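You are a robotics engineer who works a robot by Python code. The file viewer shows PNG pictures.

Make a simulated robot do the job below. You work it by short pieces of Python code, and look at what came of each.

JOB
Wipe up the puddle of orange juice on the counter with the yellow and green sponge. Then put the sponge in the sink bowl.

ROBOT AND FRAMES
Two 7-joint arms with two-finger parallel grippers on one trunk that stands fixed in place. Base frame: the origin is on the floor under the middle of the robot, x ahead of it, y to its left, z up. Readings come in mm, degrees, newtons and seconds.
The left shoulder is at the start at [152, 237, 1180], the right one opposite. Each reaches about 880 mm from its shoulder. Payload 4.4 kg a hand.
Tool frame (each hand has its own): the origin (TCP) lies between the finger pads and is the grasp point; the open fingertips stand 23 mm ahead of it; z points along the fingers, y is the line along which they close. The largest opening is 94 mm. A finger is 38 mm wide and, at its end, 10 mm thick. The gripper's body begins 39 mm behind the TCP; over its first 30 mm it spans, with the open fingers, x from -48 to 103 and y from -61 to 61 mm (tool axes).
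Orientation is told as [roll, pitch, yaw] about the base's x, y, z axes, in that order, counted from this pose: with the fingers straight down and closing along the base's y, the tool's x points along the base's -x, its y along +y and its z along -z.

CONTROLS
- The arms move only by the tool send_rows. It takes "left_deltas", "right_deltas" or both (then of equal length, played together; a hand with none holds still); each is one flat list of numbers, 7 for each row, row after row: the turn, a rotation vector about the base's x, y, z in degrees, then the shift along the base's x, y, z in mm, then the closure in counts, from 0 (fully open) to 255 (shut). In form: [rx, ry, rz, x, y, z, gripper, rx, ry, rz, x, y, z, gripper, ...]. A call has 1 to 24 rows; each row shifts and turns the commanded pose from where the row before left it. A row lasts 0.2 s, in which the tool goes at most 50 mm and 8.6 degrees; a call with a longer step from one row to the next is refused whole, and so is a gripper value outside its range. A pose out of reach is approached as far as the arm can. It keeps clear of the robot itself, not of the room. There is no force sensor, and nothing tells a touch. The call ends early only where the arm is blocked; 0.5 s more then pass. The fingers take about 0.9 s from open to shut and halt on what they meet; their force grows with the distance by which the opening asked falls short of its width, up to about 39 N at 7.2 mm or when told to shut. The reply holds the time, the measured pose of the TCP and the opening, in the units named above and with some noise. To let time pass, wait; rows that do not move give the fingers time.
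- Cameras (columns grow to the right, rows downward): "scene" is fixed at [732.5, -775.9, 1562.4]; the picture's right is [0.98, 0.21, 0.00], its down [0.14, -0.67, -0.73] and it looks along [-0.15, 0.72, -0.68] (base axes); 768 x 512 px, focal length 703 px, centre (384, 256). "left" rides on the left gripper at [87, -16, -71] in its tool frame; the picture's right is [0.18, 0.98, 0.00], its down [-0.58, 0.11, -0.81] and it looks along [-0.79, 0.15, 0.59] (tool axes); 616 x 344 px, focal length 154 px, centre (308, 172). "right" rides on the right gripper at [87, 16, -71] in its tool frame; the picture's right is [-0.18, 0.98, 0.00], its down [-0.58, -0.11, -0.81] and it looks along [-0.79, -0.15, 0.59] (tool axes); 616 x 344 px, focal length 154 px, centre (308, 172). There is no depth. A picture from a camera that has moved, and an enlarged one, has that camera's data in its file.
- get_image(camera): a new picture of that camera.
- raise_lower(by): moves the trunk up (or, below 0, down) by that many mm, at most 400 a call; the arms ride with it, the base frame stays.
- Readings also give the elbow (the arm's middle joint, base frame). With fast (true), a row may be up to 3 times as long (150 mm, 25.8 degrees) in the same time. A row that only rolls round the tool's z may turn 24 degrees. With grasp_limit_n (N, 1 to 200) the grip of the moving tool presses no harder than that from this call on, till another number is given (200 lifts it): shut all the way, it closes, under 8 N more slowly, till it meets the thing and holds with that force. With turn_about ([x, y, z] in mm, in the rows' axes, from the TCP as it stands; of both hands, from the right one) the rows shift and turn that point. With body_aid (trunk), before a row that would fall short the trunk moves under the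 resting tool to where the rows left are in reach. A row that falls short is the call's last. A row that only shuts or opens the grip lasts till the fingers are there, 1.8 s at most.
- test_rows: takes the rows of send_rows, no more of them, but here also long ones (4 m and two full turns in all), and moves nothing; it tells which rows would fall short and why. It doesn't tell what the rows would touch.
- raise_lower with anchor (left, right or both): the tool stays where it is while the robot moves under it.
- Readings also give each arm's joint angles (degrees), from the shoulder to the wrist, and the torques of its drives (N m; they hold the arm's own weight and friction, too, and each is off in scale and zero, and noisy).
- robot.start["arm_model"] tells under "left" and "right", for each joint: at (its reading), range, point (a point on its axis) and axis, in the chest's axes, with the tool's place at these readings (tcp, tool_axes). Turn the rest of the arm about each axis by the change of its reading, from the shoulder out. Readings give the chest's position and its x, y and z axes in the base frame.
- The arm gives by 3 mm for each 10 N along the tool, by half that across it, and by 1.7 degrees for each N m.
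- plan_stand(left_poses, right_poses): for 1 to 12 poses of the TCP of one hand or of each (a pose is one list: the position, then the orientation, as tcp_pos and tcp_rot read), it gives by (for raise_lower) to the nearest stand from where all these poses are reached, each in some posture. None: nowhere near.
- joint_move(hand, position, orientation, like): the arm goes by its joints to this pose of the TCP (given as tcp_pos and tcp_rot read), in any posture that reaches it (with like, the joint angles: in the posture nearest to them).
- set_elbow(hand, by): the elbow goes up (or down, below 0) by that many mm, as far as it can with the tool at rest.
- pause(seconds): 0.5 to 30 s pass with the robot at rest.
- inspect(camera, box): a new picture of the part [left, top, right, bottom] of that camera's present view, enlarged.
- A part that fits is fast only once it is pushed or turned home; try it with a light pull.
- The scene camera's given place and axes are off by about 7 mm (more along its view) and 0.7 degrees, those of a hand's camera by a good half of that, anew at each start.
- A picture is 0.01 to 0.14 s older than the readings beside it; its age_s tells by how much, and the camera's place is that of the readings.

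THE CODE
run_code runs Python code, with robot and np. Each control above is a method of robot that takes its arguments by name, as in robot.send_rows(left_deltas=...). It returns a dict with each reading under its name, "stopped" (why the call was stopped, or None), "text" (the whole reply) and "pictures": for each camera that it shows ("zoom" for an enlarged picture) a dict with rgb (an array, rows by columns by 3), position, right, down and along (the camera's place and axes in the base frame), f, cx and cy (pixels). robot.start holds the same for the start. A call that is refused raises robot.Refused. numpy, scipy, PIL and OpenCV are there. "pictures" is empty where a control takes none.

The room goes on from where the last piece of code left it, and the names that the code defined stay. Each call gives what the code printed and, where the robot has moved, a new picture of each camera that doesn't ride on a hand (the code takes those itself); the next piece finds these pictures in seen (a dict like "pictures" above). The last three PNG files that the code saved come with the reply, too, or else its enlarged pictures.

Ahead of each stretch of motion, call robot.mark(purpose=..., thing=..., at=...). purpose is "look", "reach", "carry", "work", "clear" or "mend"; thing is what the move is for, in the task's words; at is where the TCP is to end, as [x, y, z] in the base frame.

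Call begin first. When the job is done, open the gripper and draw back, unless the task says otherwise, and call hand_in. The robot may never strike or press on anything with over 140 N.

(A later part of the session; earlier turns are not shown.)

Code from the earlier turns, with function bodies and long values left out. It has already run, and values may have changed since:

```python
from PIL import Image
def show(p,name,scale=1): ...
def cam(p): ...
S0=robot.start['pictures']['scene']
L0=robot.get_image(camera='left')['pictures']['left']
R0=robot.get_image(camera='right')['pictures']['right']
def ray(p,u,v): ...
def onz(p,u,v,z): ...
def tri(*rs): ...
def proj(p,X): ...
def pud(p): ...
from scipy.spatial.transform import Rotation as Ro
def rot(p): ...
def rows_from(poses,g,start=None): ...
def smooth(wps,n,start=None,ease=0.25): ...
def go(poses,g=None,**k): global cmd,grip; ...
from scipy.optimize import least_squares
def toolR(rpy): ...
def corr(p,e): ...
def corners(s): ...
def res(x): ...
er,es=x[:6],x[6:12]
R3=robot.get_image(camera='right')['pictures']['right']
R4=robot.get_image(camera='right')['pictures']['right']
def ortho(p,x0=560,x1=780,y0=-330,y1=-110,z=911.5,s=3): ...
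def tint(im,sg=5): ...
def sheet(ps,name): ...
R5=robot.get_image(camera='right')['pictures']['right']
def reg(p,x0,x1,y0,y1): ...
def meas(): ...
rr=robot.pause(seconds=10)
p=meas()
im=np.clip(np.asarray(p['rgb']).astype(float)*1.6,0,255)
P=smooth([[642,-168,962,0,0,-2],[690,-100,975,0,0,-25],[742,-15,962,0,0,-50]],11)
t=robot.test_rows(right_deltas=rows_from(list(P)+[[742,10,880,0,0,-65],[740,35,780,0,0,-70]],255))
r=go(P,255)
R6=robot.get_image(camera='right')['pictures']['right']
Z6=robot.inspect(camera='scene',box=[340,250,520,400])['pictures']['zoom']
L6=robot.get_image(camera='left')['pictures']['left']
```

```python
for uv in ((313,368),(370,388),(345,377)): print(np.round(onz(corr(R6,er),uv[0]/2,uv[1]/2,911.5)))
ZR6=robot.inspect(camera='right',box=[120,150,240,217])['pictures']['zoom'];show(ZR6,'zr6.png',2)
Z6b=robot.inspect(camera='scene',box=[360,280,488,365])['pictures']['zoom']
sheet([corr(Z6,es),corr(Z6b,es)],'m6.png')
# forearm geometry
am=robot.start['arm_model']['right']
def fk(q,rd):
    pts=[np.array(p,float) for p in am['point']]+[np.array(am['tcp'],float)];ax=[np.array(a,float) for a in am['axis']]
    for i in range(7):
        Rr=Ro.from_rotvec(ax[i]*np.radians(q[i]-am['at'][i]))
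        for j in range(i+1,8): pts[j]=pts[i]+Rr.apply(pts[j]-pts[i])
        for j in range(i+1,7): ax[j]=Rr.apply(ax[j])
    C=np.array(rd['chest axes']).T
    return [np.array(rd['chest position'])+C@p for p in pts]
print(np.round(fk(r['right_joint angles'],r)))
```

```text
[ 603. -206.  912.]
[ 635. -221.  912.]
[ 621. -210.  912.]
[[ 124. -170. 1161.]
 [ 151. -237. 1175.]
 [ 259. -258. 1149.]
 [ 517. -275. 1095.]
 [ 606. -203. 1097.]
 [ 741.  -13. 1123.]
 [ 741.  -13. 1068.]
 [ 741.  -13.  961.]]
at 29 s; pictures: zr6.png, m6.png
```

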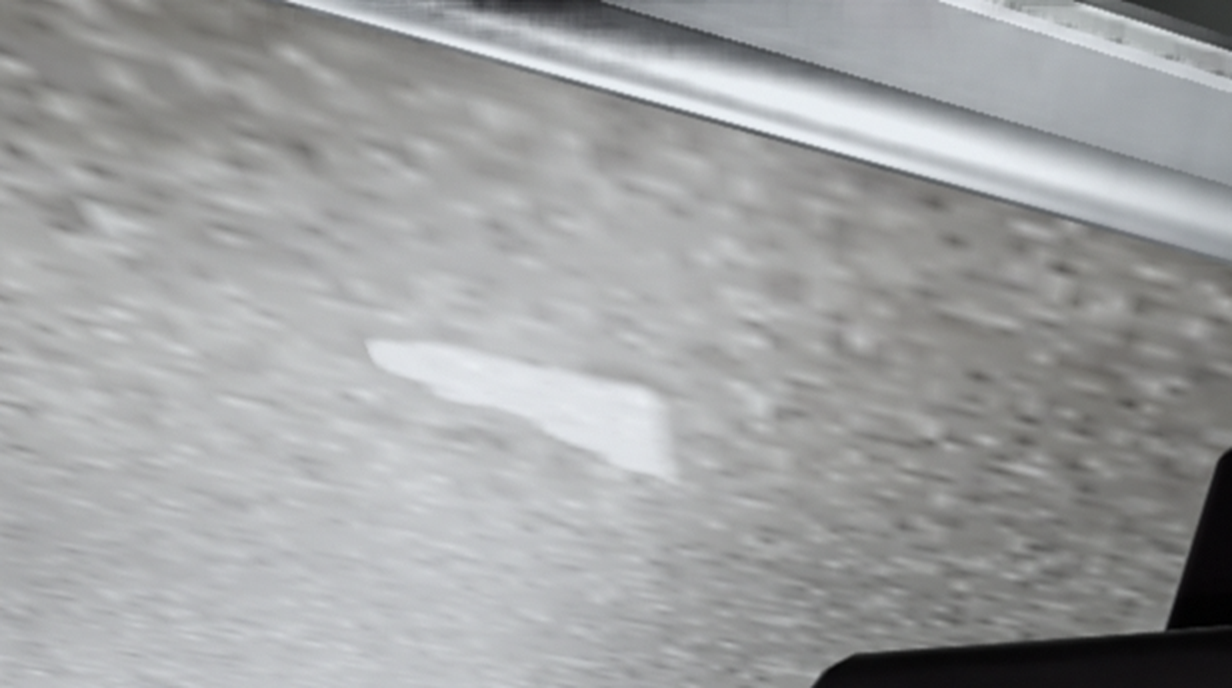

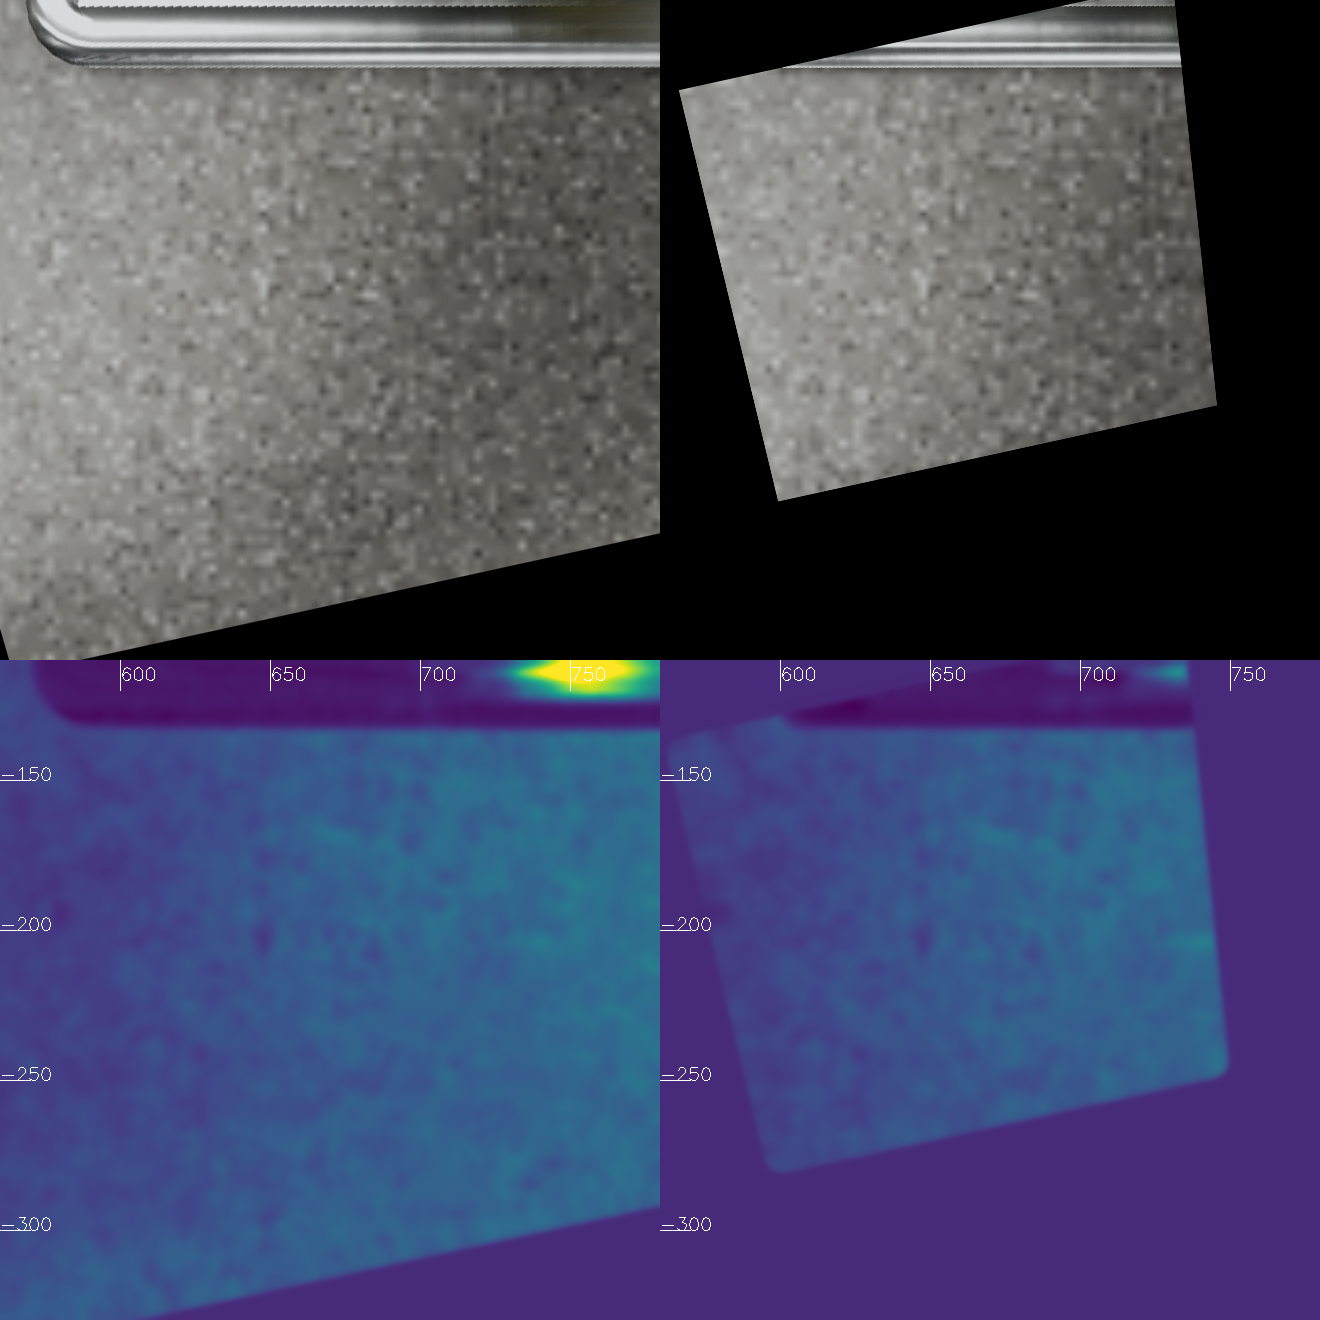

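```python
robot.mark(purpose='carry',thing='yellow and green sponge',at=[738,35,780])
rr=robot.set_elbow(hand='right',by=115);print(rr['text'])
cmd=np.array([742,-15,962,0,0,-50.])
P=smooth([[741,5,900,0,0,-60],[738,33,825,0,0,-68]],7)
print(robot.test_rows(right_deltas=rows_from(list(P)+[[738,35,775,0,0,-68]],255))['text'])
```

```text
clock: 31.0
left_tcp_pos: [626.0, 74.0, 1155.5]
left_tcp_rot: [0.0, -0.1, -0.1]
left_gripper_width: 93.8
left_joint angles: [103.8, 50.2, -59.0, 98.0, -81.7, 104.1, -107.7]
left_joint torques: [25.99, 10.89, 14.77, -0.78, 0.08, 0.18, 0.33]
left_elbow: [497.1, 386.1, 1229.2]
right_tcp_pos: [742.3, -13.5, 961.4]
right_tcp_rot: [0.1, -0.1, -50.1]
right_gripper_width: 42.2
right_joint angles: [108.1, 33.2, -92.9, 67.9, -78.0, 74.9, -74.5]
right_joint torques: [27.14, 8.16, 8.58, -1.05, -0.06, -0.08, 0.08]
right_elbow: [528.7, -271.6, 1203.5]
trunk travel left (down, up): [-175.0, 213.0]
chest position: [104.5, -0.5, 1167.7]
chest axes: [[0.9581, 0.0, -0.2865], [0.0, 1.0, 0.0001], [0.2865, -0.0001, 0.9581]]
every row is in reach
at 31 s; pictures: scene
```

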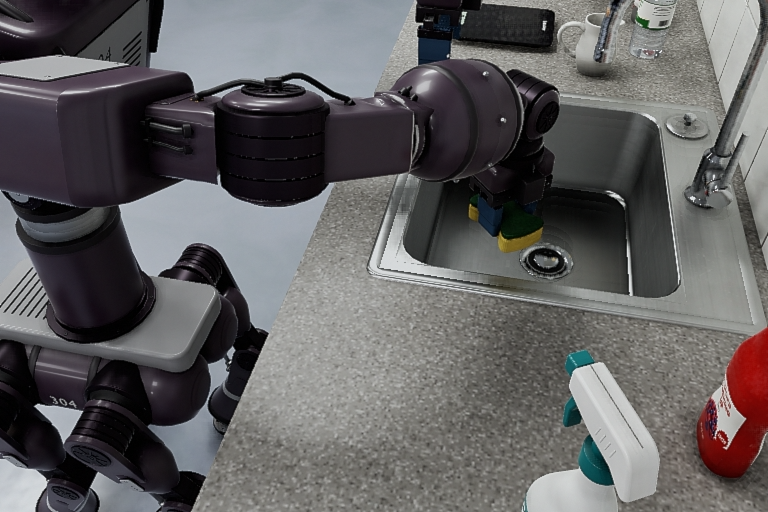

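```python
r=go(P,255)
print(np.round(fk(r['right_joint angles'],r)))
R7=robot.get_image(camera='right')['pictures']['right'];show(R7,'r7.png',2)
L7=robot.get_image(camera='left')['pictures']['left'];show(L7,'l7.png',2)
ZL7=robot.inspect(camera='left',box=[200,30,380,130])['pictures']['zoom'];show(ZL7,'zl7.png',2)
```

```text
cmd [738.  33. 825.   0.   0. -68.] stopped None
  clock 32.8
  right_tcp_pos [736.0, 33.4, 824.9]
  right_tcp_rot [-0.3, 0.0, -68.2]
  right_gripper_width 42.2
  right_joint angles [98.7, 19.0, -96.1, 52.2, -81.8, 67.3, -59.0]
  right_joint torques [27.59, 7.32, 6.51, -0.44, -0.06, -0.24, 0.05]
  right_elbow [519.2, -201.3, 1116.1]
  chest position [104.2, -0.3, 1167.8]
  left_tcp_pos [626.5, 74.2, 1157.0]
[[ 123. -171. 1162.]
 [ 151. -238. 1179.]
 [ 262. -236. 1164.]
 [ 520. -203. 1116.]
 [ 607. -139. 1077.]
 [ 738.   34.  986.]
 [ 738.   34.  931.]
 [ 737.   33.  824.]]
at 33 s; pictures: scene, r7.png, l7.png, zl7.png
```

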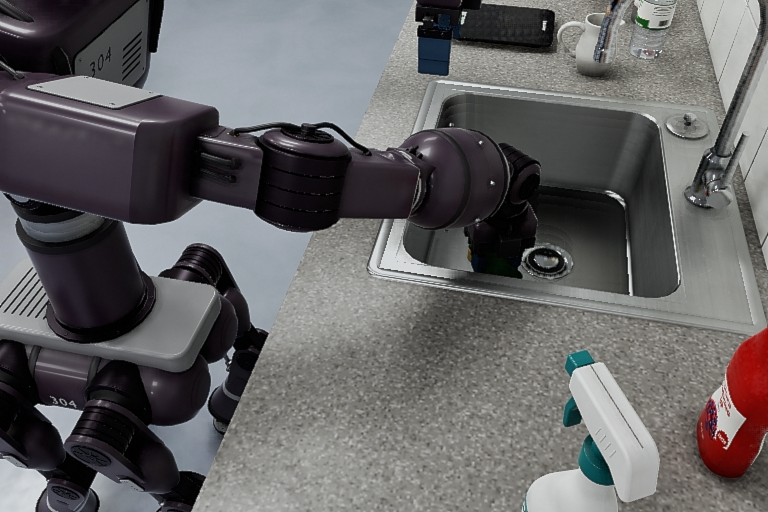

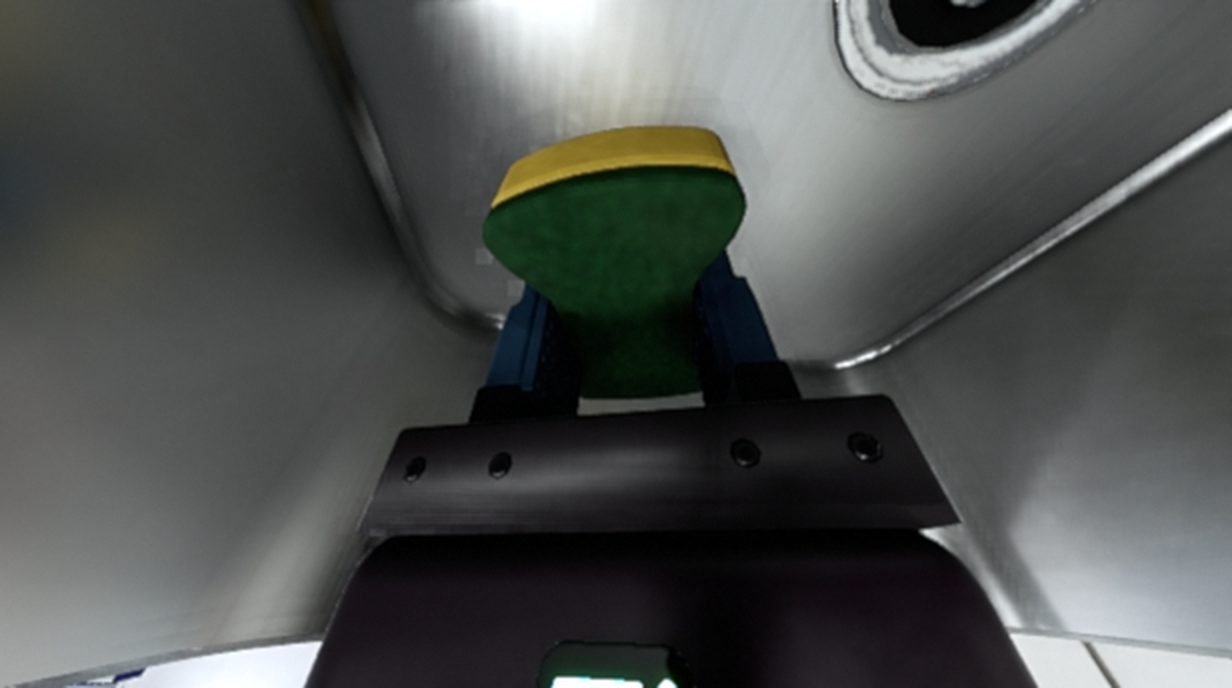

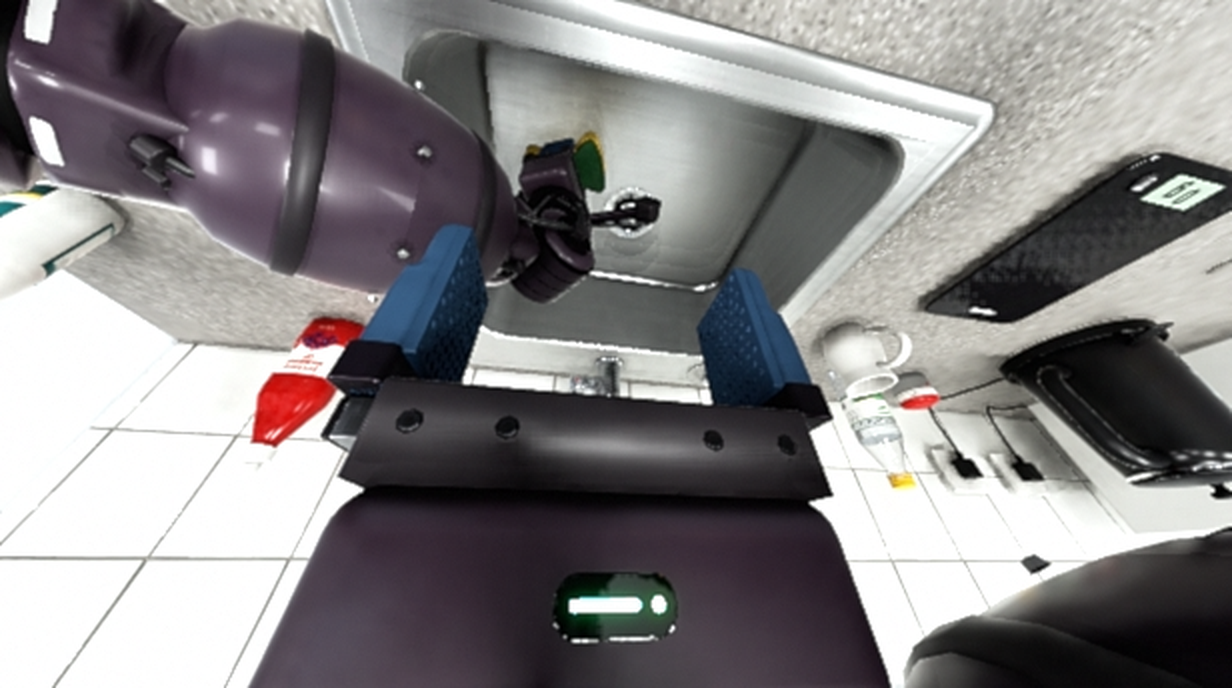

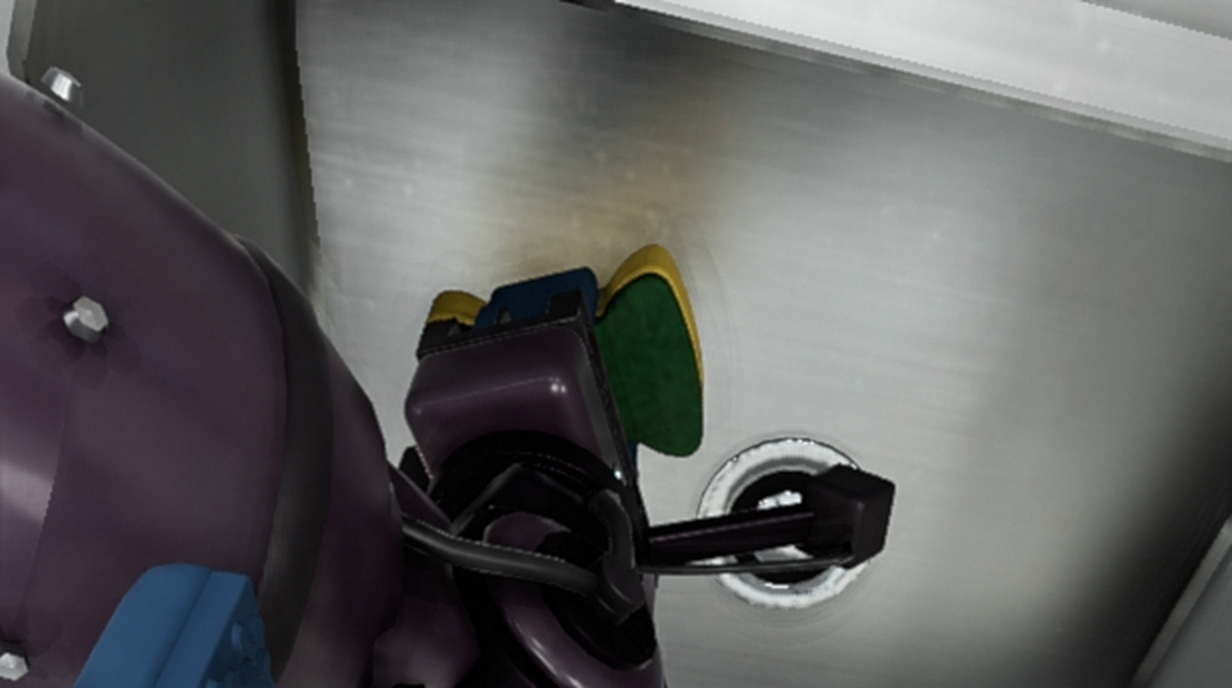

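```python
obs=[(corr(R7,er),[(836,10),(840,50),(860,85),(900,100),(950,92),(1000,72),(1050,38),(1090,2)],1),
(corr(S0,es),[(1039,515),(1146,528),(1093,485),(1092,558)],1),
(ZL7,[(698,520),(792,438),(785,610)],0.4),
(corr(R5,er),[(897,275),(1008,235),(985,222),(925,293)],0.7)]
def rs(x):
    return np.array([w*(np.linalg.norm(onz(p,u/2,v/2,x[2])[:2]-x[:2])-x[3]) for p,uv,w in obs for u,v in uv])
s=least_squares(rs,[820,137,745,42]);print(np.round(s.x,1),np.round(s.fun,1))
```

```text
[822.1 138.6 741.7  44.9] [ 0.7  0.6  0.3 -0.2 -0.6  0.1 -0.8 -2.4 -0.4  0.6  1.4  0.9  0.6  1.1
 -0.7 -0.7 -1.9 -1.7  3.1]
at 33 s; pictures: none, as the robot has not moved
```

```python
robot.mark(purpose='carry',thing='yellow and green sponge',at=[738,35,776])
r=go([[738,34,810,0,0,-68],[738,35,792,0,0,-68],[738,35,781,0,0,-68],[738,35,776,0,0,-68]],255)
if r['stopped'] is None and abs(r['right_tcp_pos'][2]-776)<4:
    robot.mark(purpose='clear',thing='yellow and green sponge',at=[738,35,776])
    r=go([cmd.copy()],0)
R8=robot.get_image(camera='right')['pictures']['right'];show(R8,'r8.png',2)
ZL8=robot.inspect(camera='left',box=[200,30,380,130])['pictures']['zoom'];show(ZL8,'zl8.png',2)
```

```text
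cmd [738.  35. 776.   0.   0. -68.] stopped None
  clock 34.0
  right_tcp_pos [736.2, 35.8, 774.2]
  right_tcp_rot [-0.3, 0.0, -68.2]
  right_gripper_width 42.2
  right_joint angles [94.5, 14.4, -96.6, 44.2, -82.7, 64.9, -62.6]
  right_joint torques [27.2, 6.02, 5.82, -0.45, -0.06, -0.26, 0.11]
  right_elbow [508.2, -182.4, 1079.2]
  chest position [104.2, -0.3, 1167.8]
  left_tcp_pos [626.4, 74.1, 1156.9]
cmd [738.  35. 776.   0.   0. -68.] stopped None
  clock 35.6
  right_tcp_pos [736.3, 35.6, 774.6]
  right_tcp_rot [-0.3, 0.0, -68.2]
  right_gripper_width 94.0
  right_joint angles [94.6, 14.5, -96.6, 44.3, -82.7, 64.9, -62.5]
  right_joint torques [26.83, 6.15, 5.84, -0.4, -0.01, -0.11, 0.09]
  right_elbow [508.2, -182.4, 1079.2]
  chest position [104.2, -0.4, 1167.8]
  left_tcp_pos [626.5, 74.0, 1156.8]
at 36 s; pictures: scene, r8.png, zl8.png
```

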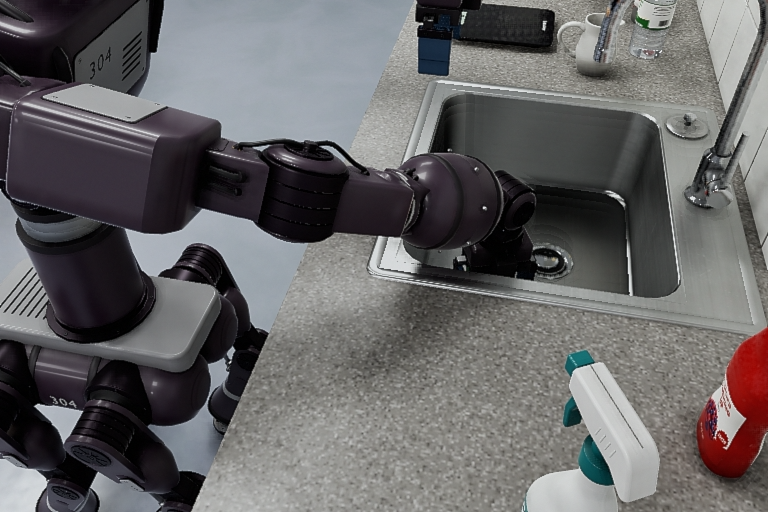

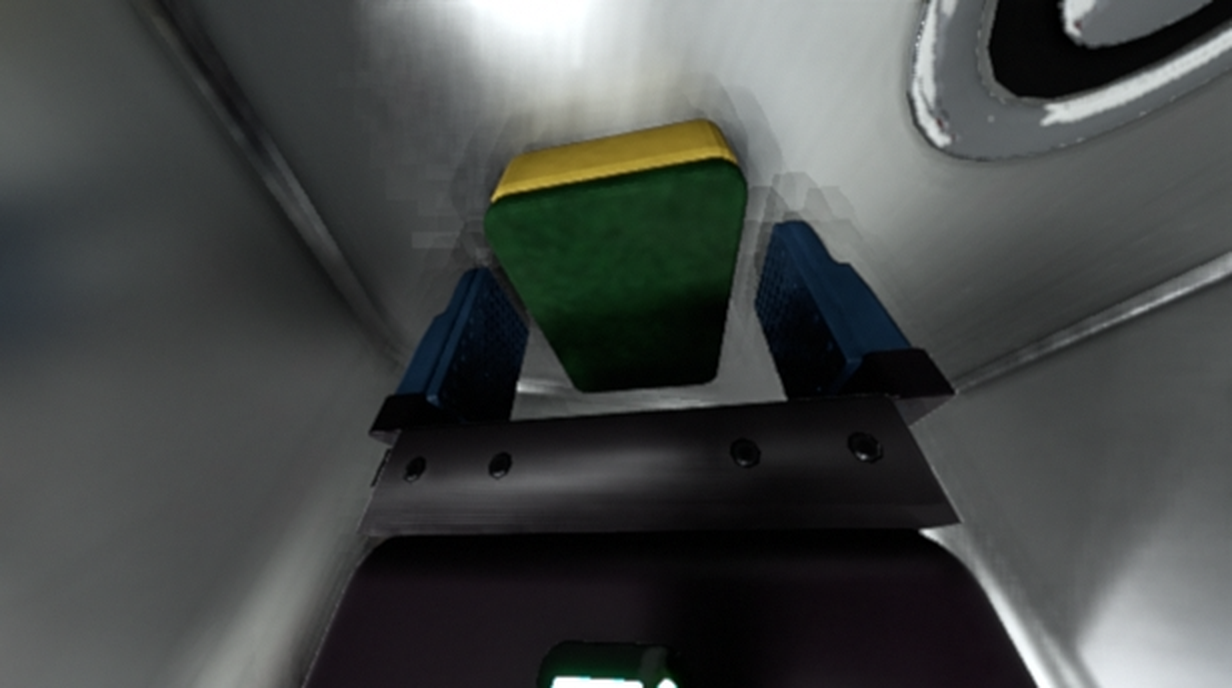

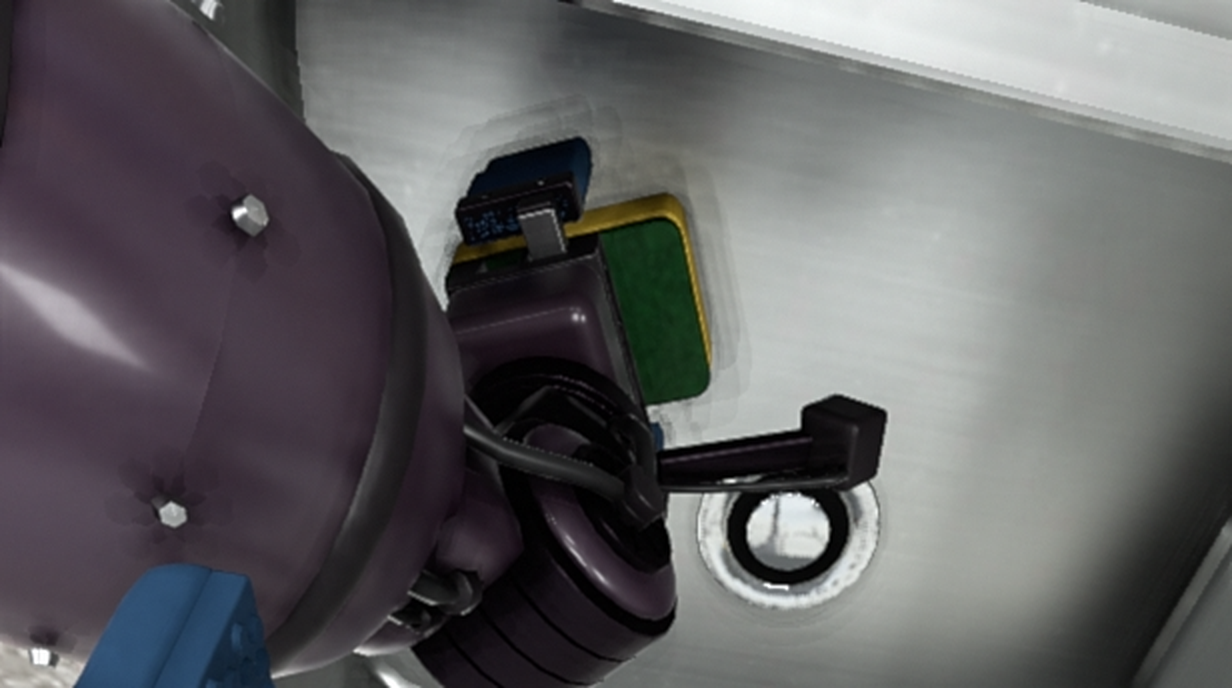

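```python
robot.mark(purpose='clear',thing='yellow and green sponge',at=[705,-100,1005])
P=smooth([[738,33,825,0,0,-68],[739,2,900,0,0,-64],[732,-35,965,0,0,-60],[705,-100,1005,0,0,-58]],10)
r=go(P,0)
L9=robot.get_image(camera='left')['pictures']['left'];show(L9,'l9.png',2)
Z9=robot.inspect(camera='scene',box=[330,240,570,400])['pictures']['zoom'];show(Z9,'z9.png')
R9=robot.get_image(camera='right')['pictures']['right'];show(R9,'r9.png',2)
```

```text
cmd [ 705. -100. 1005.    0.    0.  -58.] stopped None
  clock 38.1
  right_tcp_pos [704.0, -100.9, 1003.6]
  right_tcp_rot [0.1, 0.1, -57.8]
  right_gripper_width 94.0
  right_joint angles [110.4, 49.3, -93.6, 85.9, -77.2, 75.0, -64.9]
  right_joint torques [25.66, 6.62, 9.59, -1.53, 0.14, -0.02, 0.06]
  right_elbow [495.7, -369.7, 1248.0]
  chest position [104.2, -0.3, 1168.1]
  left_tcp_pos [626.4, 72.1, 1156.8]
at 38 s; pictures: scene, l9.png, z9.png, r9.png
```

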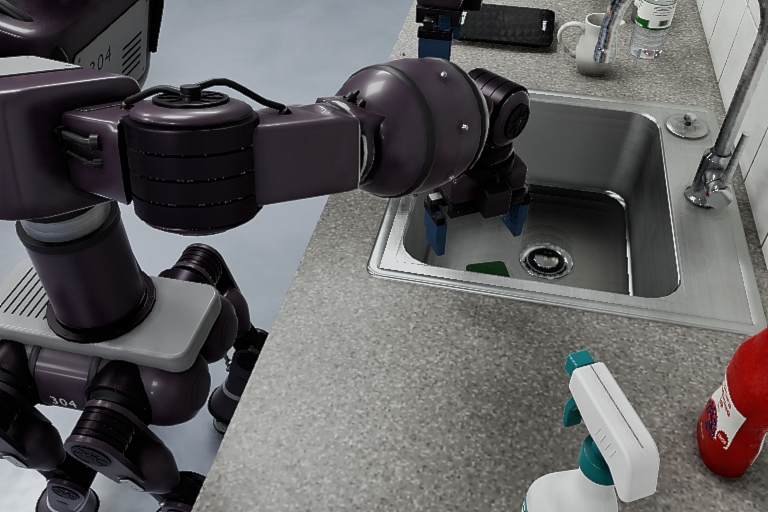

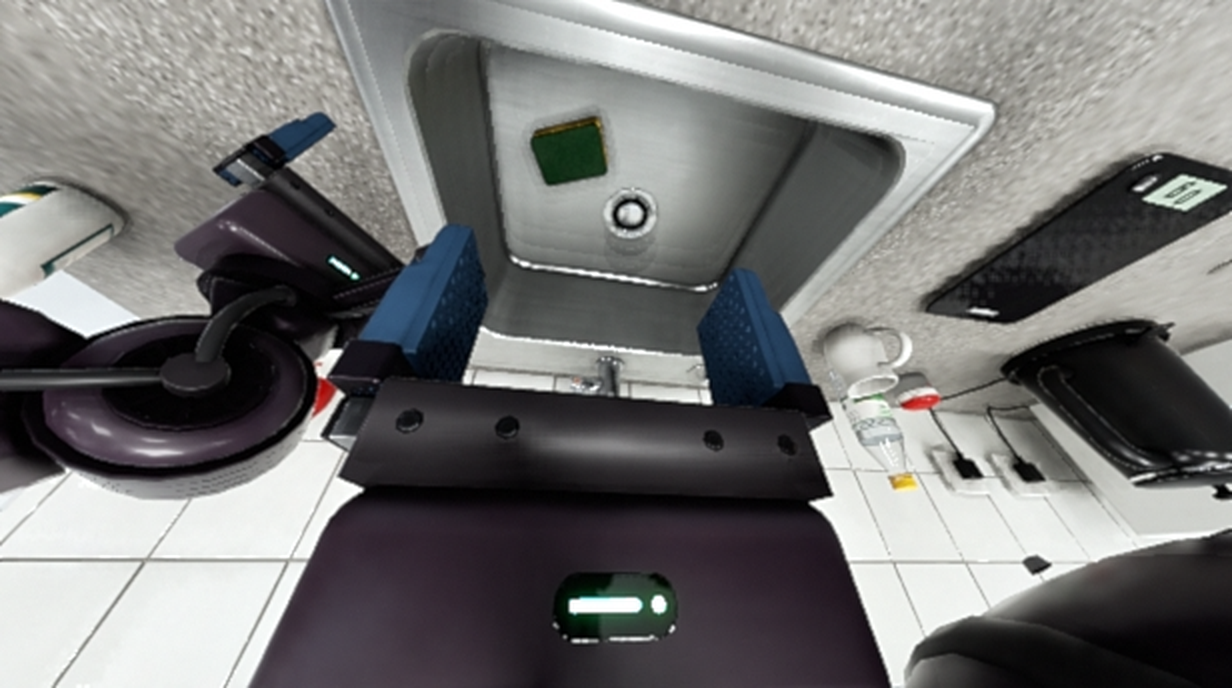

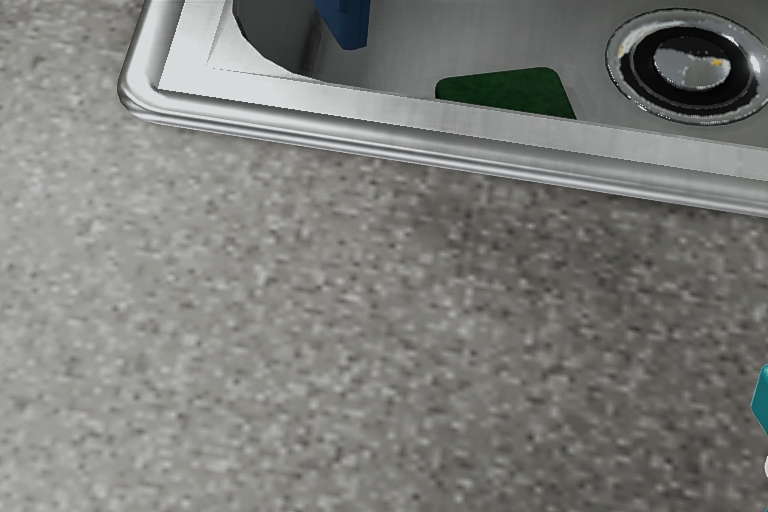

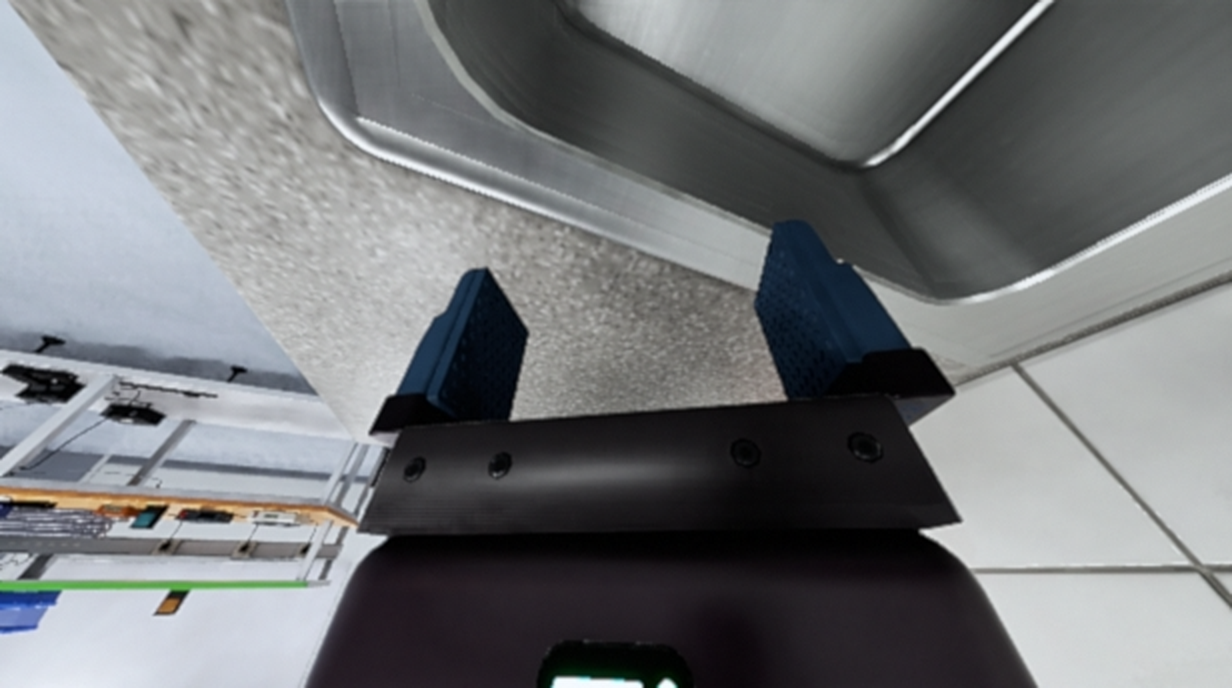

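Request:
hand_in()

```text
Handed in.
```

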